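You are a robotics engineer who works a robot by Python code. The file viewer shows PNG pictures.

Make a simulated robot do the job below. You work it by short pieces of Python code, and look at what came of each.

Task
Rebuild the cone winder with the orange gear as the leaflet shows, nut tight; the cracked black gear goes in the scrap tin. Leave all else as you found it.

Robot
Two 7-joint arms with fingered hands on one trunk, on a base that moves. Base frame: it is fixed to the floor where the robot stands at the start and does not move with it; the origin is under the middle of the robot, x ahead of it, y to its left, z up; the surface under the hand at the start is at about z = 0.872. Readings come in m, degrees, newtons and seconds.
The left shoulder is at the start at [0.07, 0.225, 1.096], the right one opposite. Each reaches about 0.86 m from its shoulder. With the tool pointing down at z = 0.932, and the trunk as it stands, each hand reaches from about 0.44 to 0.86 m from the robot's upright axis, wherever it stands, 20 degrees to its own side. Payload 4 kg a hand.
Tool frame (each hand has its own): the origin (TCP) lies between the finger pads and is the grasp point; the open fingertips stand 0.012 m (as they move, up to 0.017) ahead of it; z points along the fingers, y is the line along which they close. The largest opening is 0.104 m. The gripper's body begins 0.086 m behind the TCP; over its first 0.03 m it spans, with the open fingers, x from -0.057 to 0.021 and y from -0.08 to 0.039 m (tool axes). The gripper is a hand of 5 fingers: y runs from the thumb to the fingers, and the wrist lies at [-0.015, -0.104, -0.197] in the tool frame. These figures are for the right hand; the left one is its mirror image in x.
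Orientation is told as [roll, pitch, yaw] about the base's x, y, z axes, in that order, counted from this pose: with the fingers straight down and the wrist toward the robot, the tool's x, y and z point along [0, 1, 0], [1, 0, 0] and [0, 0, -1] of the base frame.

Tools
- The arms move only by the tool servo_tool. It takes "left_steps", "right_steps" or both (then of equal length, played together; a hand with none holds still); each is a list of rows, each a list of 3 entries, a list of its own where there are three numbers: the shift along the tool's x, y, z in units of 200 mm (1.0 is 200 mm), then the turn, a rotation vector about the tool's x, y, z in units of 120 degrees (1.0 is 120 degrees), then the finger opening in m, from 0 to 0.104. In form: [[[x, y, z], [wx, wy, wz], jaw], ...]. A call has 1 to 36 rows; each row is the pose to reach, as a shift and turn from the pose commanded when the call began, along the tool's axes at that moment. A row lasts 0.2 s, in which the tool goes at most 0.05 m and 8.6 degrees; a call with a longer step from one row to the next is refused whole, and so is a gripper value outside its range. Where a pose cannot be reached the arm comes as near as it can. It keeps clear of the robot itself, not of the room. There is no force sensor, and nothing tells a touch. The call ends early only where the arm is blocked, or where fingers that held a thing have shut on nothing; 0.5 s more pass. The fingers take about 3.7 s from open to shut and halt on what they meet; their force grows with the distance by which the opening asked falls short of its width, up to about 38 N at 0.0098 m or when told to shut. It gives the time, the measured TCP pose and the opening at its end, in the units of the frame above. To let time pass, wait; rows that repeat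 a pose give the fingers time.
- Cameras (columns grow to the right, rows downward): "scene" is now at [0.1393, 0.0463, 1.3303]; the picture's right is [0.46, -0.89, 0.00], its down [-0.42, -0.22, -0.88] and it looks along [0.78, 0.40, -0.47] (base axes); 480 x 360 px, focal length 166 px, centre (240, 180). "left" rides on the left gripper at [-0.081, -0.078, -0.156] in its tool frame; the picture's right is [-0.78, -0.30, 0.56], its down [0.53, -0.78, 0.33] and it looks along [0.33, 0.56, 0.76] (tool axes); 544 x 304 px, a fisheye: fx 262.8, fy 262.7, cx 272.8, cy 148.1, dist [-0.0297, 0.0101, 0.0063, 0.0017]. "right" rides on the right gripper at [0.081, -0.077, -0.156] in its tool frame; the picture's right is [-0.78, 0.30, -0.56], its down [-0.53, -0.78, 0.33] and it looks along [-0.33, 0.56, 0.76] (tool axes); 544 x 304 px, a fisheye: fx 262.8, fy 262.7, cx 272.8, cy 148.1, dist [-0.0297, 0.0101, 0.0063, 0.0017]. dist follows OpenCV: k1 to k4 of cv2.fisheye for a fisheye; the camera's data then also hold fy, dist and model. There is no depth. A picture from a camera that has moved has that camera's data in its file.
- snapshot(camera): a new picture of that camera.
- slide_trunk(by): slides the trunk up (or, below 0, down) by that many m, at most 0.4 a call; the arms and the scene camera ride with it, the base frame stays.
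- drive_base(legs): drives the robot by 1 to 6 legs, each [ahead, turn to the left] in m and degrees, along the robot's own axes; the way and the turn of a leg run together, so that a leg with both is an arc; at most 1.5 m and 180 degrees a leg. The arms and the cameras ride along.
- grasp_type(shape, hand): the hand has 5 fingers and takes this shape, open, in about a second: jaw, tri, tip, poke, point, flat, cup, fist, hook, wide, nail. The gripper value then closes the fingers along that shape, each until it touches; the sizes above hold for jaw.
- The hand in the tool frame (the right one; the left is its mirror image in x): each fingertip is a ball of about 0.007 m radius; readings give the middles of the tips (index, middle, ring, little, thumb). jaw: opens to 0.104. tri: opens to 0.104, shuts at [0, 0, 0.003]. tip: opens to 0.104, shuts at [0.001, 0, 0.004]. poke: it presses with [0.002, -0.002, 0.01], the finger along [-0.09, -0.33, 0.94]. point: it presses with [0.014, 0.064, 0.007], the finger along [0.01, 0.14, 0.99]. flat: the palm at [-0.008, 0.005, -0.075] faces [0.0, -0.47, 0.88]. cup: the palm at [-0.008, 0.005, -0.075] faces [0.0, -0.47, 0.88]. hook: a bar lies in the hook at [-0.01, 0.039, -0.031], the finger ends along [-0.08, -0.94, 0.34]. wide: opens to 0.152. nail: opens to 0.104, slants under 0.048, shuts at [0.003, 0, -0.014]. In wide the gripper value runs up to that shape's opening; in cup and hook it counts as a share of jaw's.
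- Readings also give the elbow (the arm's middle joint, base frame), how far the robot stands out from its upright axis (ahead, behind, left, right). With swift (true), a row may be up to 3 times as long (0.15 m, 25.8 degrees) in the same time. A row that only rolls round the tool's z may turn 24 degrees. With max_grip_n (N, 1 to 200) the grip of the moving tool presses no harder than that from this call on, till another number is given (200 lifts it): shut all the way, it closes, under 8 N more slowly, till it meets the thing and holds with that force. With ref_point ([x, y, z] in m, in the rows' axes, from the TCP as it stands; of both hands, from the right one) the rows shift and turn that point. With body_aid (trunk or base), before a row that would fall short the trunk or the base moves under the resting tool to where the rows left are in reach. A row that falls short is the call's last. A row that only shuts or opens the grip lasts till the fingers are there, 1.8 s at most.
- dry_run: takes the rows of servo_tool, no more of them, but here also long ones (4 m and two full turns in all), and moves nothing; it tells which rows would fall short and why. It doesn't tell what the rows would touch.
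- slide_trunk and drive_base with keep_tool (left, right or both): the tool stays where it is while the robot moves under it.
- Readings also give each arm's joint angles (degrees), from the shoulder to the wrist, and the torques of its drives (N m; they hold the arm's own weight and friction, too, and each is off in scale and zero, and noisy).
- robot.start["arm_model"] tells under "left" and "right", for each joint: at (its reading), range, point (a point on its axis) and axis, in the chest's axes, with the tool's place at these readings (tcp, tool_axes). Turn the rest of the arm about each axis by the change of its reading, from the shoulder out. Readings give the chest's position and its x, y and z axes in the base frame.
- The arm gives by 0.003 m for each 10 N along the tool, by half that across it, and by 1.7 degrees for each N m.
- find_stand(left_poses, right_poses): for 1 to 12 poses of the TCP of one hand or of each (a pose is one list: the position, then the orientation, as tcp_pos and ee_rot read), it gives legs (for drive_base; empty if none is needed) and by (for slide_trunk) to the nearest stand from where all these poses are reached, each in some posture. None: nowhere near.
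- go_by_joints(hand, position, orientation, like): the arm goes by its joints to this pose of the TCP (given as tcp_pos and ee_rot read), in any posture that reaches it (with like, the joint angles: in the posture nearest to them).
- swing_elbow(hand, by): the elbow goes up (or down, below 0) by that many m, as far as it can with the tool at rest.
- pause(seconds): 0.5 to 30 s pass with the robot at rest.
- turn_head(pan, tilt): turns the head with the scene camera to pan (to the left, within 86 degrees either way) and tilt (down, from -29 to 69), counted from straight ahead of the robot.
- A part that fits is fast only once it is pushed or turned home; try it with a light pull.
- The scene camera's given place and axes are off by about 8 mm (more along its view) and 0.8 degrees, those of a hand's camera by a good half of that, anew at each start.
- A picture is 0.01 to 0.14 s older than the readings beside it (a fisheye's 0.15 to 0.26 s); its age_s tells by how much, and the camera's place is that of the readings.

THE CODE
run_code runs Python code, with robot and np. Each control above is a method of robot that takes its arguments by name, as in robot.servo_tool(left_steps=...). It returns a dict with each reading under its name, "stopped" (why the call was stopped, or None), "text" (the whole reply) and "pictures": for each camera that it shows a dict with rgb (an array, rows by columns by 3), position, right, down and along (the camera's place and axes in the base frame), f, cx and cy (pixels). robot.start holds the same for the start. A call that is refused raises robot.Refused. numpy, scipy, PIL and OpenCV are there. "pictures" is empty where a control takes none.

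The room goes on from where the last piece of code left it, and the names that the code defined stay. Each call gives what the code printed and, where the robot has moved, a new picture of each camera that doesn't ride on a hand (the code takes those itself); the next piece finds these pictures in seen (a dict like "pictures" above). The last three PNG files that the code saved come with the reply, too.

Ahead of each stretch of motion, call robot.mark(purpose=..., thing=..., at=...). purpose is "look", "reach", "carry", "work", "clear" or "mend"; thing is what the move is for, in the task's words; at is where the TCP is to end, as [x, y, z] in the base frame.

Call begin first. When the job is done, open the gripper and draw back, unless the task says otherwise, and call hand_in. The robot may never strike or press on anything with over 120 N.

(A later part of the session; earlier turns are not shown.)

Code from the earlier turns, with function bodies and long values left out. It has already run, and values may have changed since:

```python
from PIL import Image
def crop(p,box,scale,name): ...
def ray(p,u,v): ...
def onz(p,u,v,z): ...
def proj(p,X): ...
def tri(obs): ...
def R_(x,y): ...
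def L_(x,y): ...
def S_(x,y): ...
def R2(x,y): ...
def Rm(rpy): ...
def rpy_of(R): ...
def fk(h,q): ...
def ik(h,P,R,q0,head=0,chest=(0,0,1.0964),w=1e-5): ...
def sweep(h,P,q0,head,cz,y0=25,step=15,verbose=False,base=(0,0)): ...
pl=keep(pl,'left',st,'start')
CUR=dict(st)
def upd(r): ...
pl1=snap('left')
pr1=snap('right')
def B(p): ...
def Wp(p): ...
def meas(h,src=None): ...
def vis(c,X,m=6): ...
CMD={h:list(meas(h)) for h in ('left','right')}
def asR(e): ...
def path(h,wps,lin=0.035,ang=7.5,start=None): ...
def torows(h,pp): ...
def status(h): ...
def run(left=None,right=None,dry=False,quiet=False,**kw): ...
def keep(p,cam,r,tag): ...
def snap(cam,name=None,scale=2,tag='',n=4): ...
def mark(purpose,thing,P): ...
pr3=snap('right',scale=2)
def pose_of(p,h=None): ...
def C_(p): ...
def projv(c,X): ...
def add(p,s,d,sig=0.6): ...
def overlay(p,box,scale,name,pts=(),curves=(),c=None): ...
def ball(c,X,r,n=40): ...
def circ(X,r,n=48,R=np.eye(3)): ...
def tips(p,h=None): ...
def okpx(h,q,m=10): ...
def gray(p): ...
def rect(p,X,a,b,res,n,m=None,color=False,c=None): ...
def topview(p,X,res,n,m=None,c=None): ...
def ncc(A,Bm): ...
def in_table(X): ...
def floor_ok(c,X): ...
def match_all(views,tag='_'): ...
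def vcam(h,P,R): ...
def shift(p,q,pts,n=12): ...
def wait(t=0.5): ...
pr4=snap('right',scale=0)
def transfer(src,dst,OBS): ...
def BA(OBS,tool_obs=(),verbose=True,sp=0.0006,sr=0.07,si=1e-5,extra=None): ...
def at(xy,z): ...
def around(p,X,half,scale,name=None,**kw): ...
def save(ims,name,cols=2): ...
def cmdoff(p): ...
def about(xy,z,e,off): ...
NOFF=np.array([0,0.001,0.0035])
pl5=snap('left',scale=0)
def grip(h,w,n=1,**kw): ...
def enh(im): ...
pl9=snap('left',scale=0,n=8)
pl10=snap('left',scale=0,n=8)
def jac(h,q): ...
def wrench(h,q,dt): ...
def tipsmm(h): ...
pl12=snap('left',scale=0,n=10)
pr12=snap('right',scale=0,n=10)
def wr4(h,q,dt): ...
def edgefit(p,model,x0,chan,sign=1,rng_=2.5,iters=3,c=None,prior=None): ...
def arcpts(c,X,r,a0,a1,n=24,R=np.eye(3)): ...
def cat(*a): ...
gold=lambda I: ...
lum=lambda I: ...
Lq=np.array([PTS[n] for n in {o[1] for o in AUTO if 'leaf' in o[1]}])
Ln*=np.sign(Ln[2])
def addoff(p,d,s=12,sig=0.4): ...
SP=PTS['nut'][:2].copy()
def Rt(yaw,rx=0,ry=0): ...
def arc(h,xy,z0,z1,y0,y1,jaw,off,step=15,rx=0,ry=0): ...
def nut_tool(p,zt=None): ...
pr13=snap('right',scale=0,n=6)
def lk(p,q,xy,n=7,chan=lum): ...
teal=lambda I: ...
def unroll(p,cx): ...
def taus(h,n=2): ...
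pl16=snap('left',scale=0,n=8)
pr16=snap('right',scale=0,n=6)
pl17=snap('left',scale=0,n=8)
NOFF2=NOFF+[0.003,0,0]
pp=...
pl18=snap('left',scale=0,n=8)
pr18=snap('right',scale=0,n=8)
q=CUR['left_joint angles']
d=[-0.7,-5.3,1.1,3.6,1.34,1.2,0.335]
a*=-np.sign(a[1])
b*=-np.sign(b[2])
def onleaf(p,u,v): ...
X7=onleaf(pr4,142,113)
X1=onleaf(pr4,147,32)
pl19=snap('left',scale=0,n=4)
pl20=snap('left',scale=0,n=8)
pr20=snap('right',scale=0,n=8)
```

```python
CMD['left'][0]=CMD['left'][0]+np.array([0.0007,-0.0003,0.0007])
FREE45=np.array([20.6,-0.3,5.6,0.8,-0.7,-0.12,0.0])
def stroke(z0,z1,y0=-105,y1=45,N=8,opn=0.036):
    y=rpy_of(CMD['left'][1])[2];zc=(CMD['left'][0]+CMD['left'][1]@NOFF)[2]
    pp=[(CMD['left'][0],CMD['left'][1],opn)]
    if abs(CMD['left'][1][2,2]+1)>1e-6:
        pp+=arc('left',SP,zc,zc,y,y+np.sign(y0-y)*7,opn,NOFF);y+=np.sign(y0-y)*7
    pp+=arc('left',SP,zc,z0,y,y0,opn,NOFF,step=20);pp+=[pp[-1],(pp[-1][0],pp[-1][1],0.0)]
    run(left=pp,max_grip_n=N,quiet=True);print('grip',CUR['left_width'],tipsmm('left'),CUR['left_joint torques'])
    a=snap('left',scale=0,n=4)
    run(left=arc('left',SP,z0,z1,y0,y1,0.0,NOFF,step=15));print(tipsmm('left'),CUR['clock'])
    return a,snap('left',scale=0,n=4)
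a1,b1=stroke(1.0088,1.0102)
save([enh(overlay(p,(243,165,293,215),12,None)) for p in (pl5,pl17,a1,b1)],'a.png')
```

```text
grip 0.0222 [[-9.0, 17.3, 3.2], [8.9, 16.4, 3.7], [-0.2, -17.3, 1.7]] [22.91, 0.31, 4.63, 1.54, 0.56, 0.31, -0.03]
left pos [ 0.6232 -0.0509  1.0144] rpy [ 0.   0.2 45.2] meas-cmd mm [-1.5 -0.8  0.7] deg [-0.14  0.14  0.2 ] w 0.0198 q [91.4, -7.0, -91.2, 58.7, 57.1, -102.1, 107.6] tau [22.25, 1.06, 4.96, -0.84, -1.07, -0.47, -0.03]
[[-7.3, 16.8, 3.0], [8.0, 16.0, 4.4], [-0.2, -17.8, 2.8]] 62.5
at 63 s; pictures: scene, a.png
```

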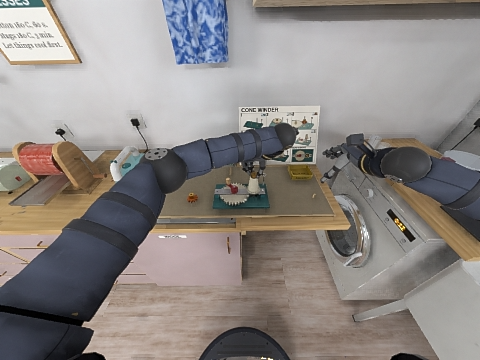

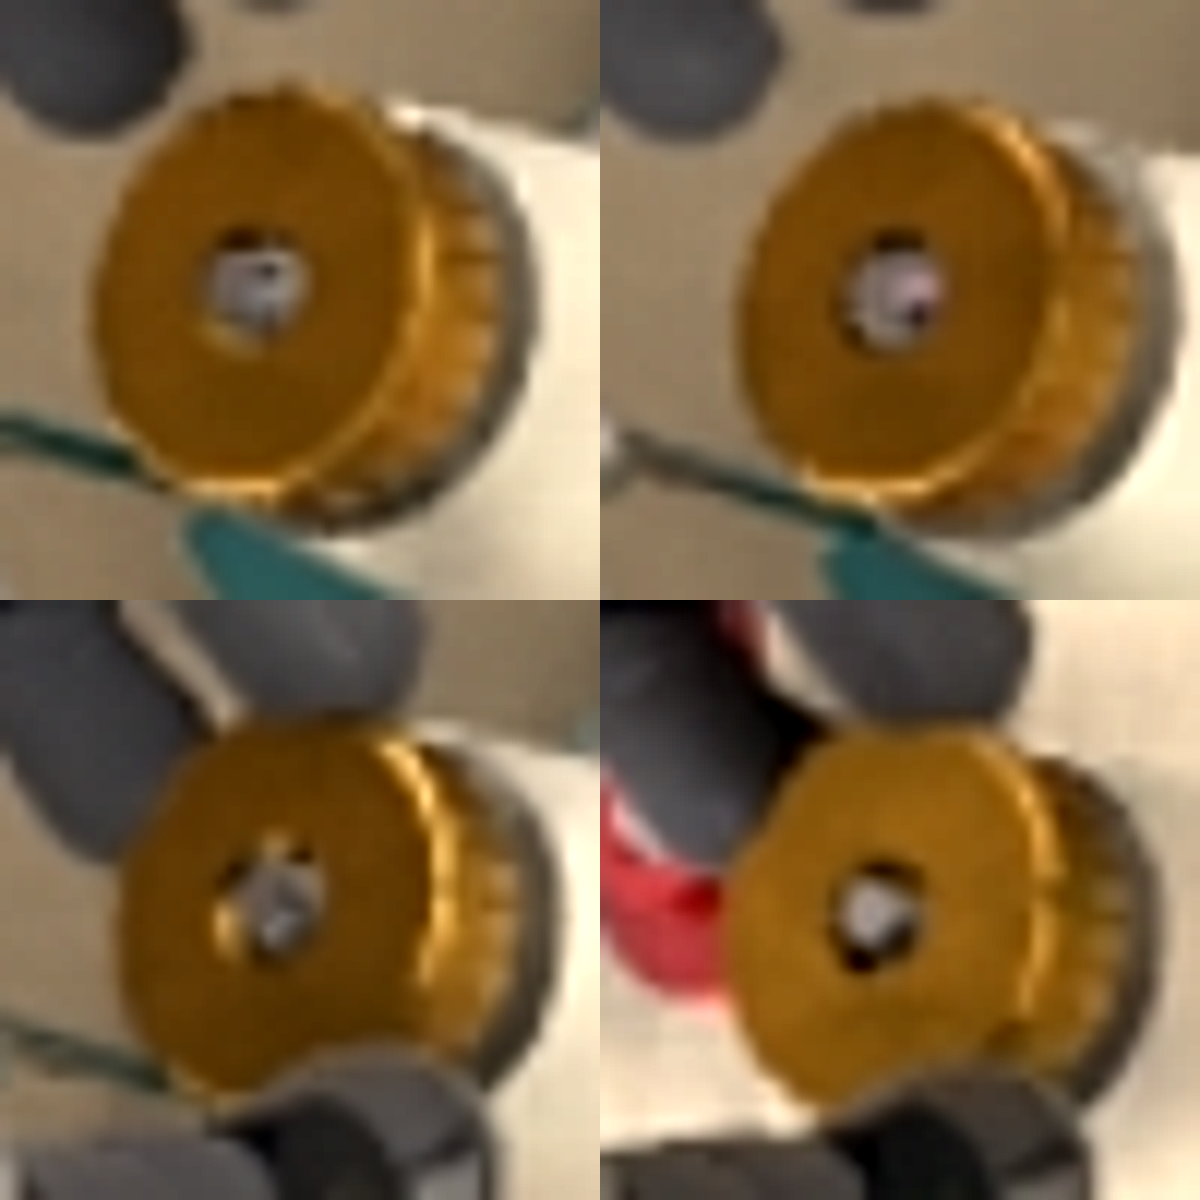

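```python
pp=[(CMD['left'][0],CMD['left'][1],0.036)]+arc('left',SP,1.0102,1.009,45,-45,0.036,NOFF,step=20)
run(left=pp);wait();status('left')
pl21=snap('left',scale=0,n=8);pr21=snap('right',scale=0,n=8)
for qq in (pr3,pr4,pr21):
    print(qq['id'],'base',[lk(pr12,qq,xy,chan=teal) for xy in ((127,280),(141,200),(8,254))],'rail',lk(pr12,qq,(126,163)),'leaf',lk(pr12,qq,(200,115),12),'nut',lk(pr12,qq,(62,181),7,chan=gold),'rim',lk(pr12,qq,(72,197),4))
    x,e=edgefit(qq,lambda x,c:arcpts(c,at(SP,x[0]),.0128,160,215),[1.0095],gold,rng_=2.5,iters=4,c=C_(pr4));print('   far edge z',x*1000,e)
save([enh(around(p,at(SP,1.006),20,16,c=C_(pr4))) for p in (pr12,pr21)]+[enh(overlay(p,(238,160,302,224),10,None)) for p in (pl12,pl21)],'b.png')
```

```text
left pos [ 0.6248 -0.05    1.0124] rpy [ -0.1   0.  -45.3] meas-cmd mm [ 0.1 -1.3 -0.1] deg [-0.07  0.07 -0.3 ] w 0.0356 q [88.3, 16.4, -86.4, 77.1, 76.5, -57.2, 18.8] tau [20.56, -0.36, 7.81, 0.04, -0.13, 0.91, 0.02]
left pos [ 0.6247 -0.0501  1.0123] rpy [  0.    0.  -45.1] meas-cmd mm [-0.  -1.3 -0.2] deg [ 0.   0.  -0.1] w 0.0356 q [88.3, 16.4, -86.3, 77.1, 76.4, -57.2, 19.1] tau [20.59, -0.14, 7.75, 0.33, -0.13, 0.78, 0.06]
10 base [[-0.5, -0.15], [-0.2, 0.01], [-0.27, -0.3]] rail [-0.39, 0.69] leaf [-0.29, -0.05] nut [-0.14, -0.66] rim [-0.25, -0.58]
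   far edge z [1010.7495] 0.427094895462455
13 base [[-0.17, -0.06], [-0.1, -0.27], [0.06, -0.42]] rail [-0.1, 0.29] leaf [-0.02, -0.06] nut [0.26, -0.65] rim [-0.11, -0.25]
   far edge z [1009.9316] 0.3872175235157843
44 base [[0.09, 0.13], [0.31, -0.03], [0.14, -0.4]] rail [0.1, 0.43] leaf [0.19, -0.13] nut [0.18, -0.76] rim [0.53, -0.63]
   far edge z [1010.0952] 0.28832000338579783
at 66 s; pictures: scene, b.png
```

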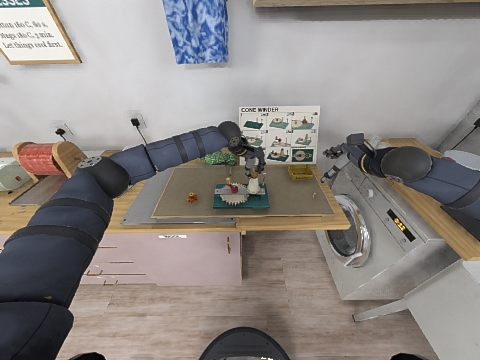

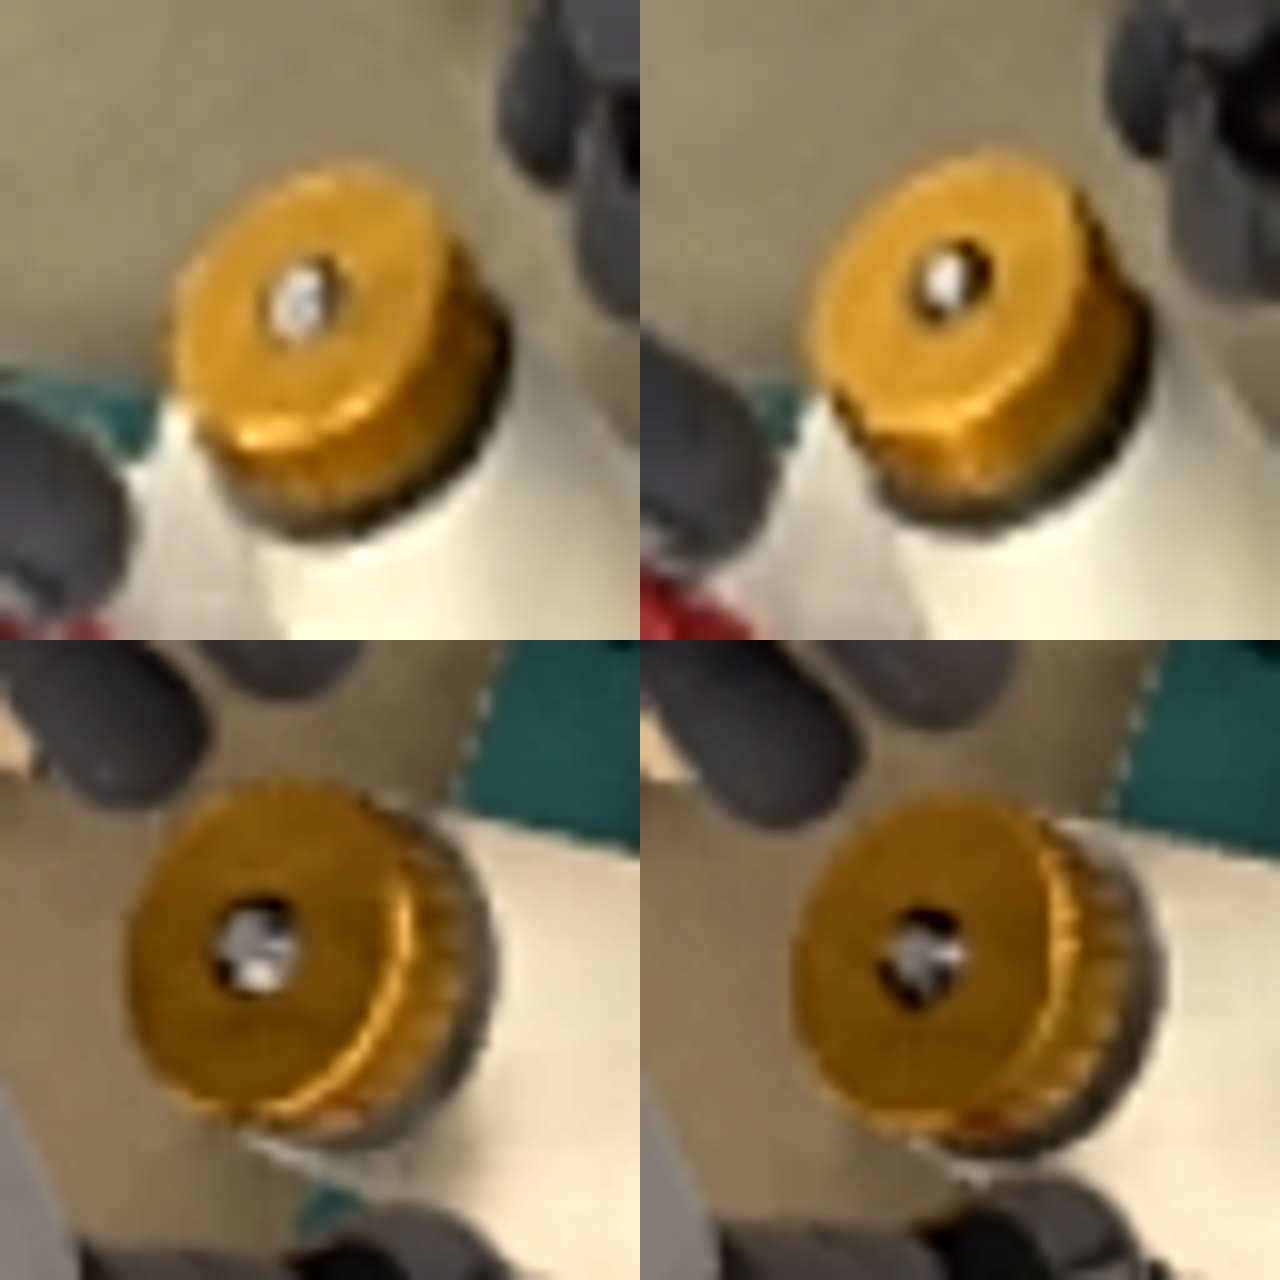

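```python
a1,b1=stroke(1.009,1.0108,-108,48)
a2,b2=(a1,b1)
if CUR['left_joint torques'][0]>22: a2,b2=stroke(1.0095,1.0113,-108,48)
save([enh(overlay(p,(243,165,293,215),12,None)) for p in (a1,b1,a2,b2)],'a.png')
```

```text
grip 0.0204 [[-8.8, 15.4, 4.2], [8.7, 17.1, 3.8], [0.1, -16.9, 3.3]] [23.22, 0.7, 4.14, 1.31, 0.42, 0.15, -0.04]
left pos [ 0.6246 -0.0503  1.0141] rpy [ 0.1  0.3 48.3] meas-cmd mm [-0.1 -0.1 -0.2] deg [-0.16  0.27  0.3 ] w 0.0193 q [92.5, -8.2, -93.2, 56.4, 59.9, -102.3, 109.9] tau [22.6, 1.69, 5.13, -1.47, -1.02, -1.04, -0.07]
[[-9.3, 16.5, 3.0], [7.7, 16.1, 4.3], [0.6, -17.4, 3.5]] 71.3
grip 0.0196 [[-10.5, 15.5, 5.4], [9.4, 17.0, 3.7], [-0.3, -16.7, 2.1]] [23.12, 0.77, 4.06, 1.08, 0.33, 0.17, -0.05]
left pos [ 0.6253 -0.0511  1.0152] rpy [-0.1  0.  48.2] meas-cmd mm [ 0.6 -0.8  0.4] deg [-0.07 -0.07  0.2 ] w 0.0194 q [92.7, -8.2, -93.2, 56.3, 59.8, -102.2, 109.9] tau [21.84, 1.62, 5.16, -1.55, -1.1, -0.63, -0.06]
[[-9.0, 14.9, 4.3], [8.5, 15.5, 3.3], [0.2, -18.1, 2.9]] 78.7
at 79 s; pictures: scene, a.png
```

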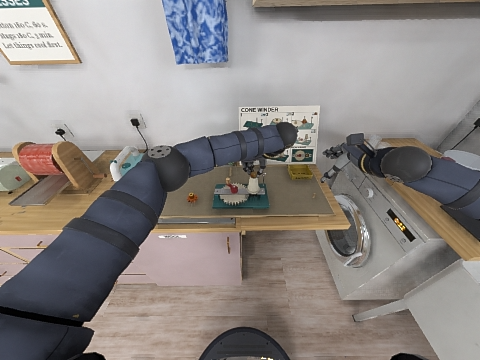

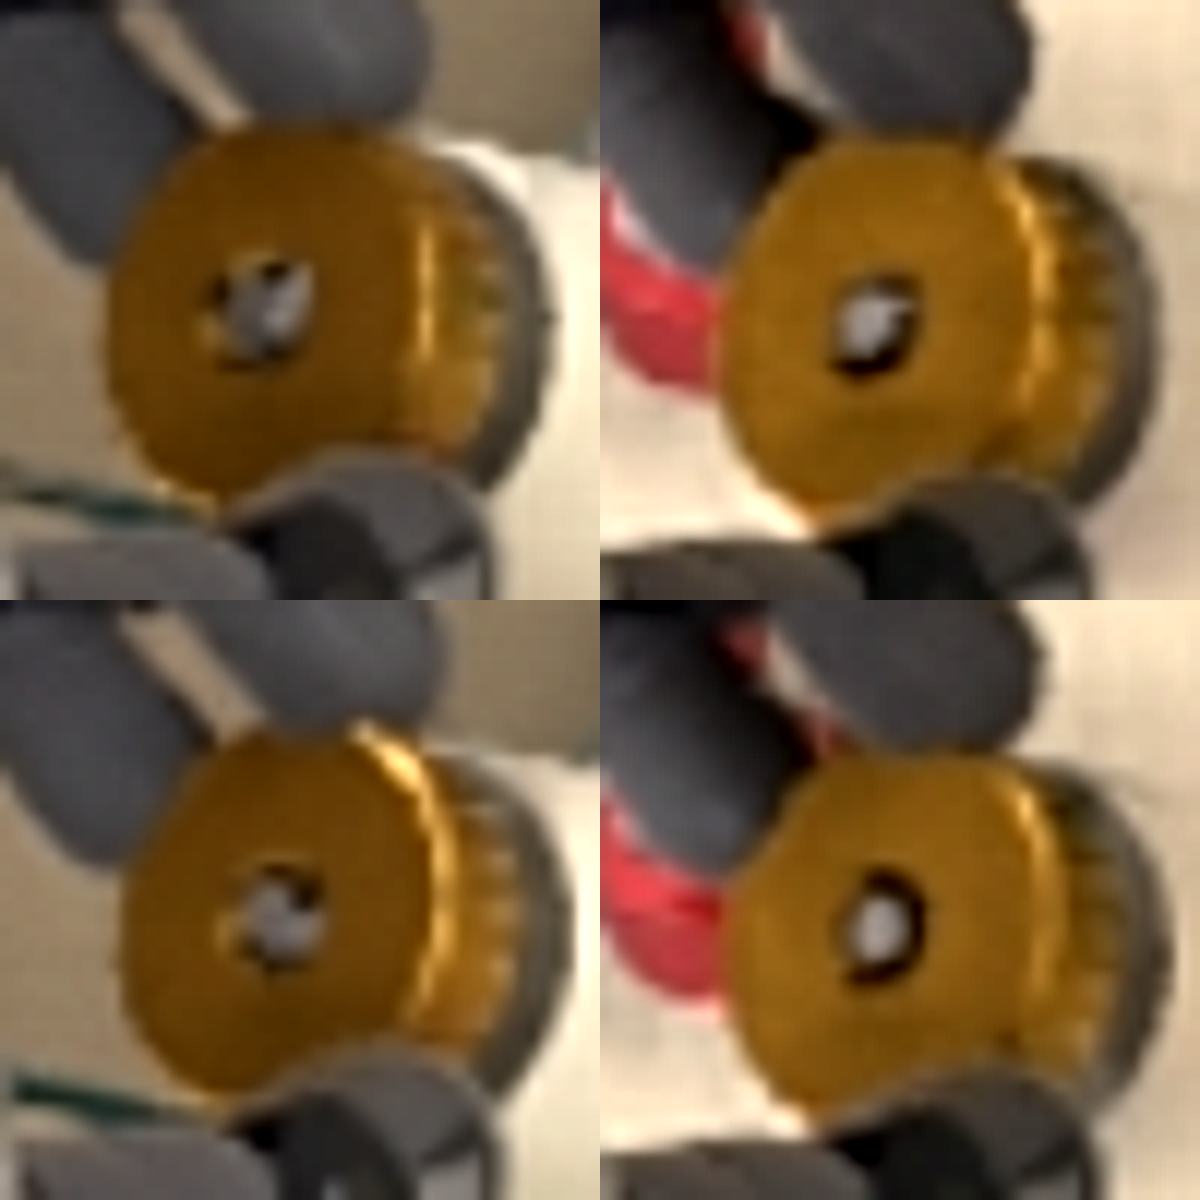

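```python
def rel(h,d,lin=0.035,jaw=None): return path(h,[(CMD[h][0]+np.array(d,float),None,jaw)],lin=lin)
run(left=rel('left',[0,0,0.003],0.0015));wait();status('left');print(tipsmm('left'))
c1=snap('left',scale=0,n=6)
save([enh(overlay(p,(243,165,293,215),12,None)) for p in (b2,c1)],'a.png')
```

```text
left pos [ 0.6268 -0.0517  1.0163] rpy [ 0.  0. 48.] meas-cmd mm [ 2.1 -1.5 -1.5] deg [0. 0. 0.] w 0.0191 q [92.9, -8.4, -93.1, 56.2, 59.9, -102.3, 109.6] tau [24.78, 1.61, 6.34, -0.89, -1.39, -0.33, 0.02]
left pos [ 0.6264 -0.0509  1.0235] rpy [-0.3 -0.1 48.1] meas-cmd mm [ 1.7 -0.7  5.7] deg [-0.13 -0.29  0.1 ] w 0.018 q [93.2, -8.3, -93.0, 56.1, 59.9, -102.5, 109.5] tau [19.15, 0.3, 4.91, -0.42, -0.19, -0.2, -0.05]
[[-7.9, 11.0, 2.8], [8.9, 14.0, 4.0], [-1.4, -13.3, 0.8]]
at 80 s; pictures: scene, a.png
```

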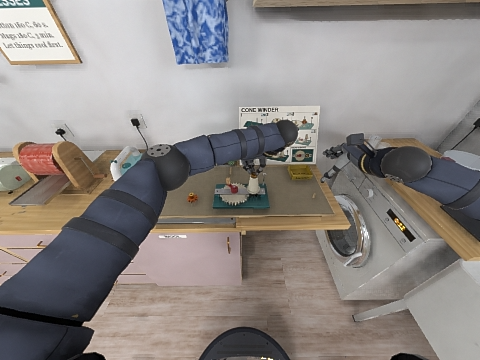

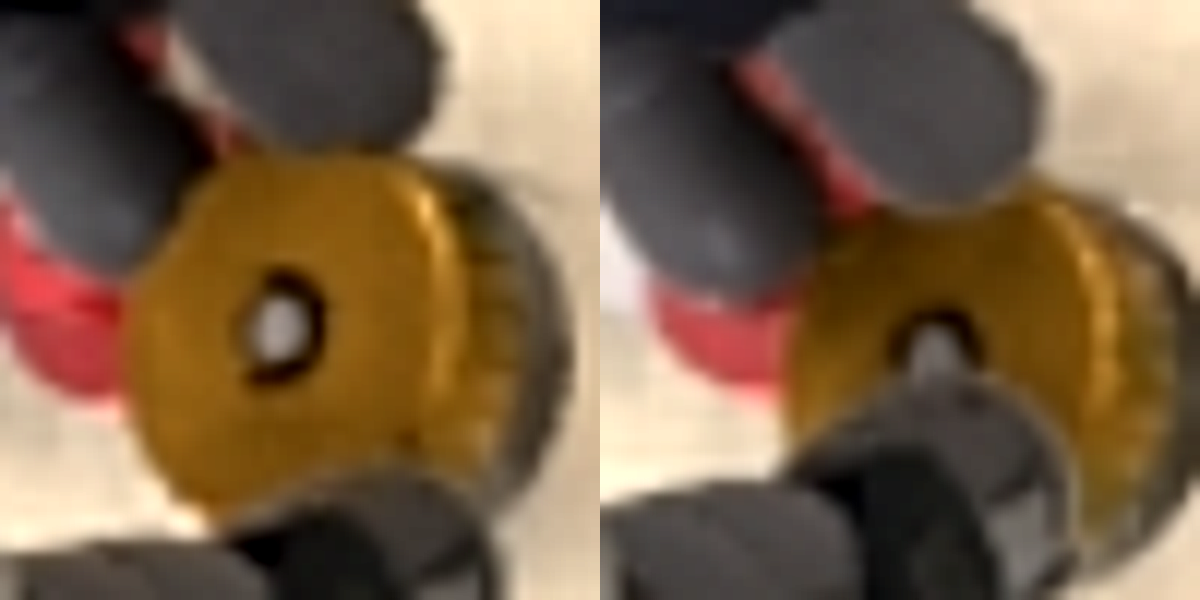

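```python
pp=[(CMD['left'][0],CMD['left'][1],0.036)]+arc('left',SP,1.0143,1.009,48,-45,0.036,NOFF,step=20)
run(left=pp);wait();status('left')
pl22=snap('left',scale=0,n=8);pr22=snap('right',scale=0,n=8)
def nutrise(qq):
    print(qq['id'],'base',[lk(pr12,qq,xy,chan=teal) for xy in ((127,280),(141,200),(8,254))],'nut',lk(pr12,qq,(62,181),7,chan=gold),'rim',lk(pr12,qq,(72,197),4))
    x,e=edgefit(qq,lambda x,c:arcpts(c,at(SP,x[0]),.0128,160,215),[1.011],gold,rng_=3.5,iters=4,c=C_(pr4));print('   far edge z',x*1000,e)
nutrise(pr22);print(cmdoff(pl21),cmdoff(pl22))
save([enh(around(p,at(SP,1.006),16,16,c=C_(pr4))) for p in (pr12,pr21,pr22)]+[enh(overlay(p,(238,160,302,224),8,None)) for p in (pl12,pl21,pl22)],'b.png',3)
```

```text
left pos [ 0.625  -0.0486  1.0137] rpy [  0.2  -0.2 -44.9] meas-cmd mm [0.4 0.2 1.2] deg [ 0.   -0.28  0.1 ] w 0.0357 q [89.2, 16.8, -88.0, 77.7, 76.7, -56.2, 19.9] tau [20.39, 0.53, 7.87, -0.01, -0.13, 0.86, 0.06]
left pos [ 0.6255 -0.0484  1.0134] rpy [  0.1  -0.2 -44.8] meas-cmd mm [0.8 0.4 0.9] deg [-0.07 -0.21  0.2 ] w 0.0357 q [89.1, 16.8, -87.9, 77.6, 76.7, -56.1, 20.1] tau [20.65, 0.08, 7.61, -0.11, -0.14, 0.73, 0.01]
51 base [[-0.02, 0.2], [0.17, -0.07], [0.14, -0.41]] nut [0.11, -1.11] rim [0.0, -0.37]
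   far edge z [1010.8696] 0.2759422750645732
(array([-0.    , -0.0011,  0.0002]), array([-0.0481,  0.0531, -0.0908])) (array([0.0008, 0.0009, 0.0005]), array([-0.0272, -0.2809,  0.2549]))
at 83 s; pictures: scene, b.png
```

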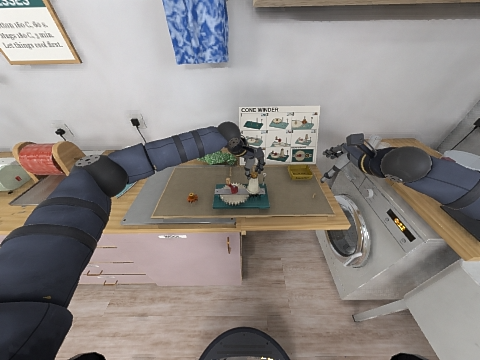

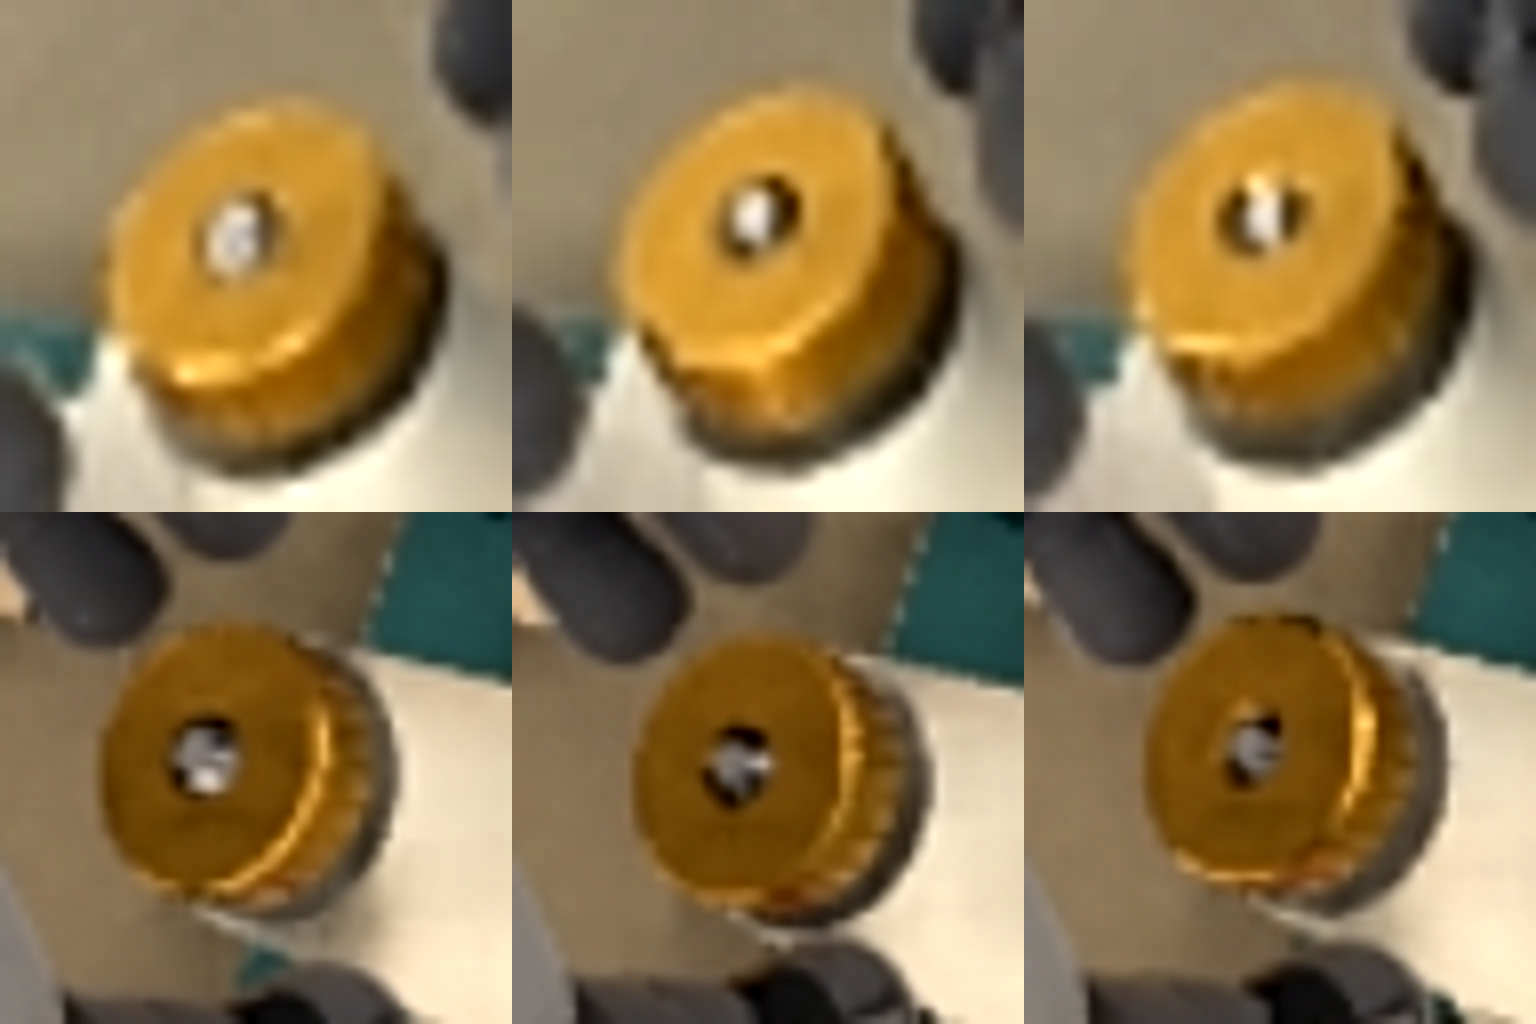

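```python
z=1.008;pics=[];NST=0
for k in range(3):
    a1,b1=stroke(z,z+0.002,-108,48);pics+=[a1,b1];z+=0.00045;NST+=1
    if CUR['left_joint torques'][0]<21.2: break
save([enh(overlay(p,(243,165,298,215),10,None)) for p in pics],'a.png')
```

```text
grip 0.0203 [[-9.0, 17.5, 4.1], [8.8, 17.1, 3.1], [-0.2, -17.1, 2.7]] [22.88, 0.34, 4.38, 2.04, 0.66, 0.35, -0.02]
left pos [ 0.6243 -0.051   1.013 ] rpy [ 0.  -0.1 48.2] meas-cmd mm [-0.4 -0.8 -0.5] deg [ 0.07 -0.07  0.2 ] w 0.0193 q [93.3, -8.4, -95.1, 56.6, 61.3, -101.4, 110.7] tau [23.07, 1.23, 5.34, -1.89, -1.5, -0.14, 0.14]
[[-8.8, 17.7, 3.7], [8.2, 16.5, 4.4], [0.7, -16.9, 2.9]] 88.5
grip 0.0198 [[-8.8, 17.7, 3.7], [9.2, 17.5, 3.0], [0.5, -15.7, 2.7]] [22.71, 0.48, 4.14, 0.89, 0.31, 0.26, -0.04]
left pos [ 0.6254 -0.0494  1.0141] rpy [-0.1  0.  48.3] meas-cmd mm [0.7 0.8 0.1] deg [-0.07 -0.07  0.3 ] w 0.0179 q [93.7, -8.3, -95.4, 56.3, 61.9, -101.2, 110.5] tau [23.75, 2.82, 5.13, -2.13, -1.78, -0.47, 0.12]
[[-9.3, 14.5, 3.1], [8.0, 15.8, 3.6], [1.4, -19.0, 2.7]] 96.7
grip 0.0213 [[-9.6, 18.1, 3.7], [9.5, 19.2, 3.9], [-0.8, -16.5, 1.7]] [23.04, 0.84, 4.54, 1.31, 0.53, 0.2, -0.05]
left pos [ 0.6244 -0.0509  1.0148] rpy [-0.1  0.  48.3] meas-cmd mm [-0.3 -0.7  0.4] deg [-0.07 -0.07  0.3 ] w 0.0204 q [93.2, -8.3, -94.5, 56.5, 61.0, -101.8, 110.5] tau [22.3, 3.26, 4.52, -1.96, -1.42, -1.26, -0.03]
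[[-9.5, 15.9, 4.2], [9.3, 17.6, 2.9], [-0.1, -17.3, 2.1]] 104.8
at 105 s; pictures: scene, a.png
```

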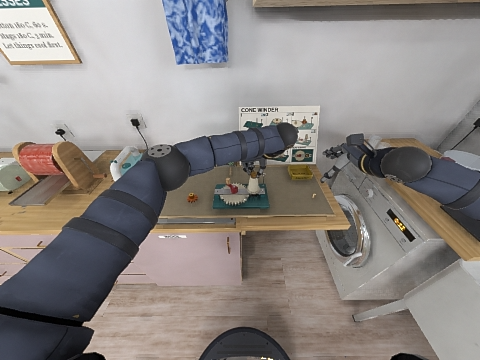

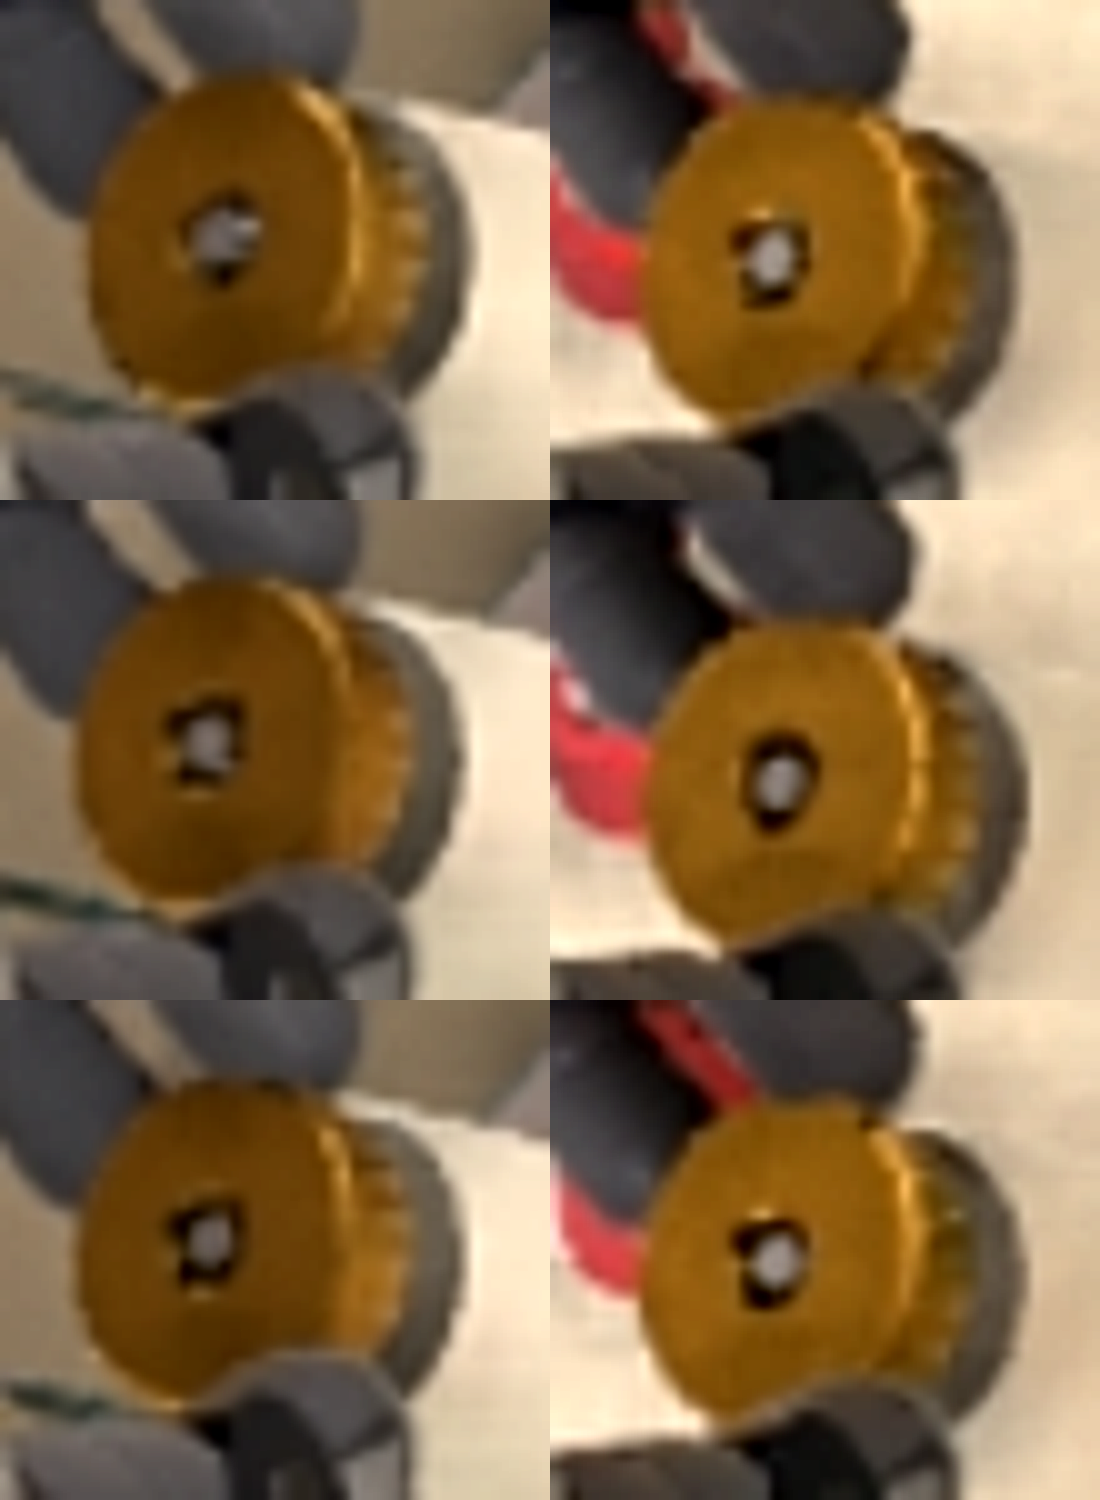

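```python
import datetime;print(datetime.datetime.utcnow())
pics=[]
for k in range(3):
    a1,b1=stroke(z,z+0.002,-110,50,opn=0.032);pics+=[a1,b1];z+=0.00045;NST+=1
    if CUR['left_joint torques'][0]<21.2: break
save([enh(overlay(p,(243,165,298,215),8,None)) for p in pics],'a.png')
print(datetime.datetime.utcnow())
```

```text
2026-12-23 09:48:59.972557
grip 0.0196 [[-8.9, 16.7, 4.3], [9.0, 18.6, 4.1], [0.3, -16.8, 2.5]] [23.24, 1.56, 3.95, 0.94, 0.41, 0.22, -0.07]
left pos [ 0.6251 -0.0513  1.0147] rpy [-0.1 -0.2 50.2] meas-cmd mm [ 0.4 -1.  -0.2] deg [ 0.09 -0.21  0.2 ] w 0.0176 q [94.7, -9.3, -97.1, 55.1, 64.2, -101.3, 112.1] tau [21.92, 2.09, 4.25, -2.01, -0.98, -1.17, -0.06]
[[-8.8, 16.1, 4.4], [7.5, 17.5, 3.6], [0.7, -16.4, 2.4]] 112.0
grip 0.0204 [[-9.1, 18.3, 4.5], [9.7, 19.5, 4.6], [-0.5, -17.1, 2.6]] [22.97, 0.82, 4.09, 1.01, 0.45, 0.35, -0.06]
left pos [ 0.6237 -0.0521  1.0154] rpy [ 0.2  0.  50.2] meas-cmd mm [-1.  -1.8  0.1] deg [0.13 0.15 0.2 ] w 0.021 q [94.5, -9.3, -96.7, 54.9, 64.0, -101.5, 111.8] tau [22.04, 2.2, 4.48, -1.85, -1.27, -0.87, -0.04]
[[-7.9, 16.9, 3.9], [8.0, 18.5, 4.2], [-0.9, -18.0, 2.8]] 119.1
grip 0.0216 [[-9.3, 17.3, 4.0], [9.1, 19.2, 3.2], [-0.1, -16.6, 3.6]] [23.58, 1.19, 4.02, 1.25, 0.43, 0.39, -0.08]
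left pos [ 0.6249 -0.0512  1.017 ] rpy [-0.1  0.1 50.2] meas-cmd mm [ 0.2 -1.   1.2] deg [-0.14 -0.01  0.2 ] w 0.0211 q [94.8, -9.3, -96.8, 54.9, 64.3, -101.3, 111.8] tau [20.22, 1.69, 4.28, -1.46, -0.78, -0.86, -0.07]
[[-9.1, 16.0, 4.2], [9.2, 17.5, 3.8], [1.5, -17.6, 2.4]] 126.4
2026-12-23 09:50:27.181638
at 126 s; pictures: scene, a.png
```

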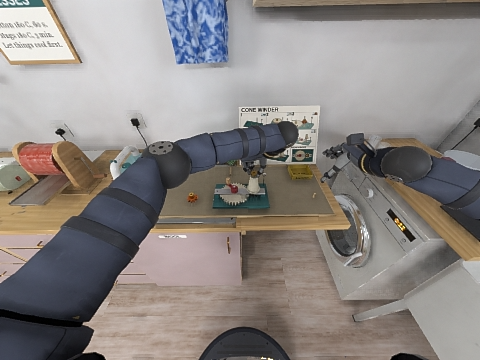

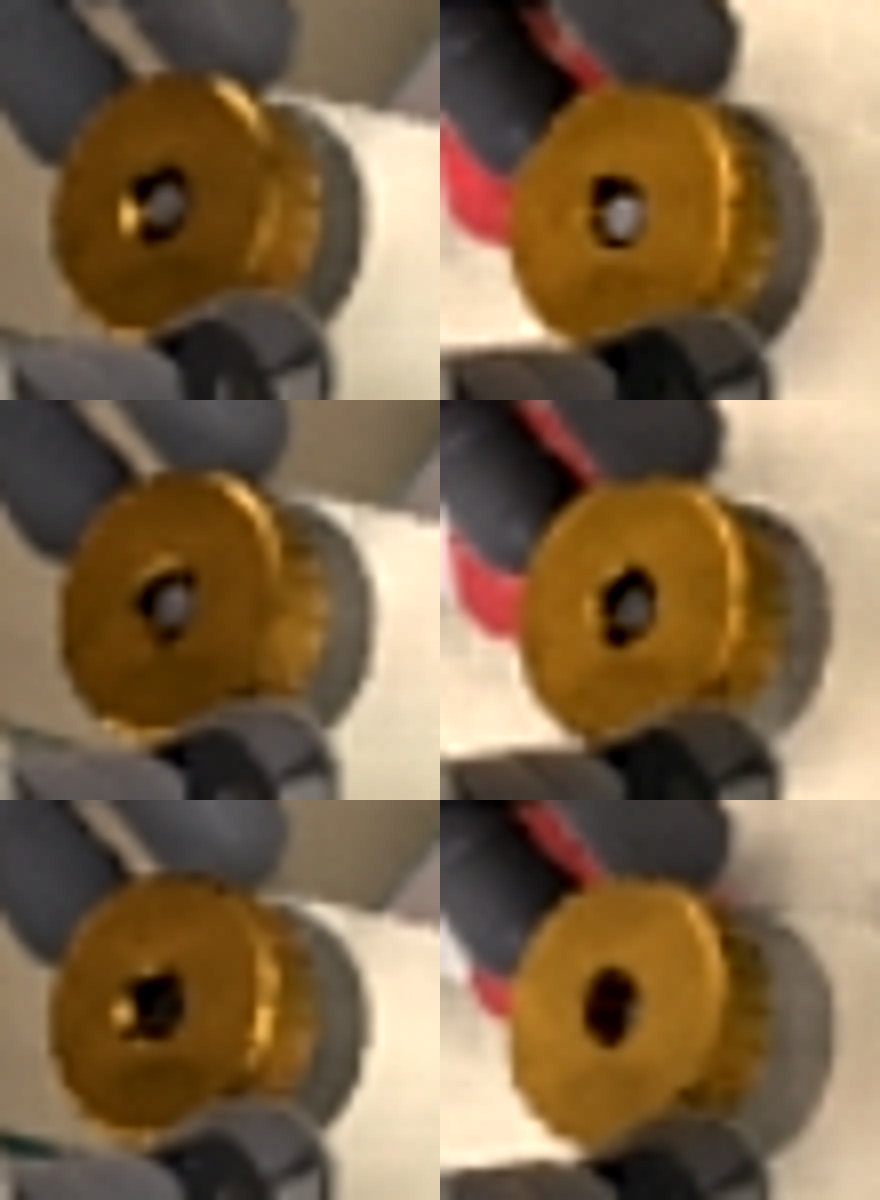

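```python
wait();pN0=snap('left',scale=0,n=6);NUT_OFF_POSE=(CMD['left'][0].copy(),CMD['left'][1].copy())
mark('carry','nut',[0.57,0.165,0.886])
run(left=rel('left',[0,0,0.008],0.002));wait();print(tipsmm('left'))
pN1=snap('left',scale=0,n=6);prN1=snap('right',scale=0)
save([enh(overlay(p,(238,160,302,224),9,None)) for p in (pN0,pN1)]+[overlay(prN1,(32,150,96,214),9,None)],'a.png',3)
# orange gear and mat
print(tri([(C_(pl),260+127/6-.5,957/6-.5),(C_(pl1),560/2-.5,325/2-.5)]),[onz(C_(pl1),560/2-.5,325/2-.5,zz) for zz in (.9,.905,.91)])
print('rails',tri([(C_(pl9),595/2-.5,182/2-.5),(C_(pr1),131/2-.5,80/2-.5),(C_(pl1),570/2-.5,104/2-.5)]),tri([(C_(pl9),752/2-.5,196/2-.5),(C_(pr1),253/2-.5,104/2-.5),(C_(pl1),637/2-.5,16/2-.5)]))
Image.fromarray(np.vstack([topview(p,[0.7,0,0.878],0.0006,700,330) for p in (pr4,pl1)])).save('b.png')
```

```text
left pos [ 0.625  -0.0499  1.0256] rpy [ 0.   0.  50.1] meas-cmd mm [0.2 0.3 1.8] deg [0.  0.  0.1] w 0.0202 q [95.5, -9.1, -96.3, 55.0, 64.4, -102.0, 111.2] tau [20.95, 0.54, 5.05, -1.34, -0.63, -0.2, 0.01]
[[-9.1, 16.0, 4.2], [9.2, 17.5, 3.8], [-0.1, -18.3, 2.4]]
(array([0.6346, 0.2193, 0.8861]), [array([-0.2, -0.1]), array([0.2, 0.1])]) [array([0.6244, 0.2177, 0.9   ]), array([0.6207, 0.2171, 0.905 ]), array([0.6169, 0.2165, 0.91  ])]
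rails (array([0.7748, 0.0532, 0.885 ]), [array([-0.7,  0.4]), array([0.9, 0.2]), array([-0.6,  0.2])]) (array([ 0.7746, -0.0665,  0.8848]), [array([-1.3, -0.3]), array([1.1, 0.2]), array([-0. ,  0.3])])
at 129 s; pictures: scene, a.png, b.png
```

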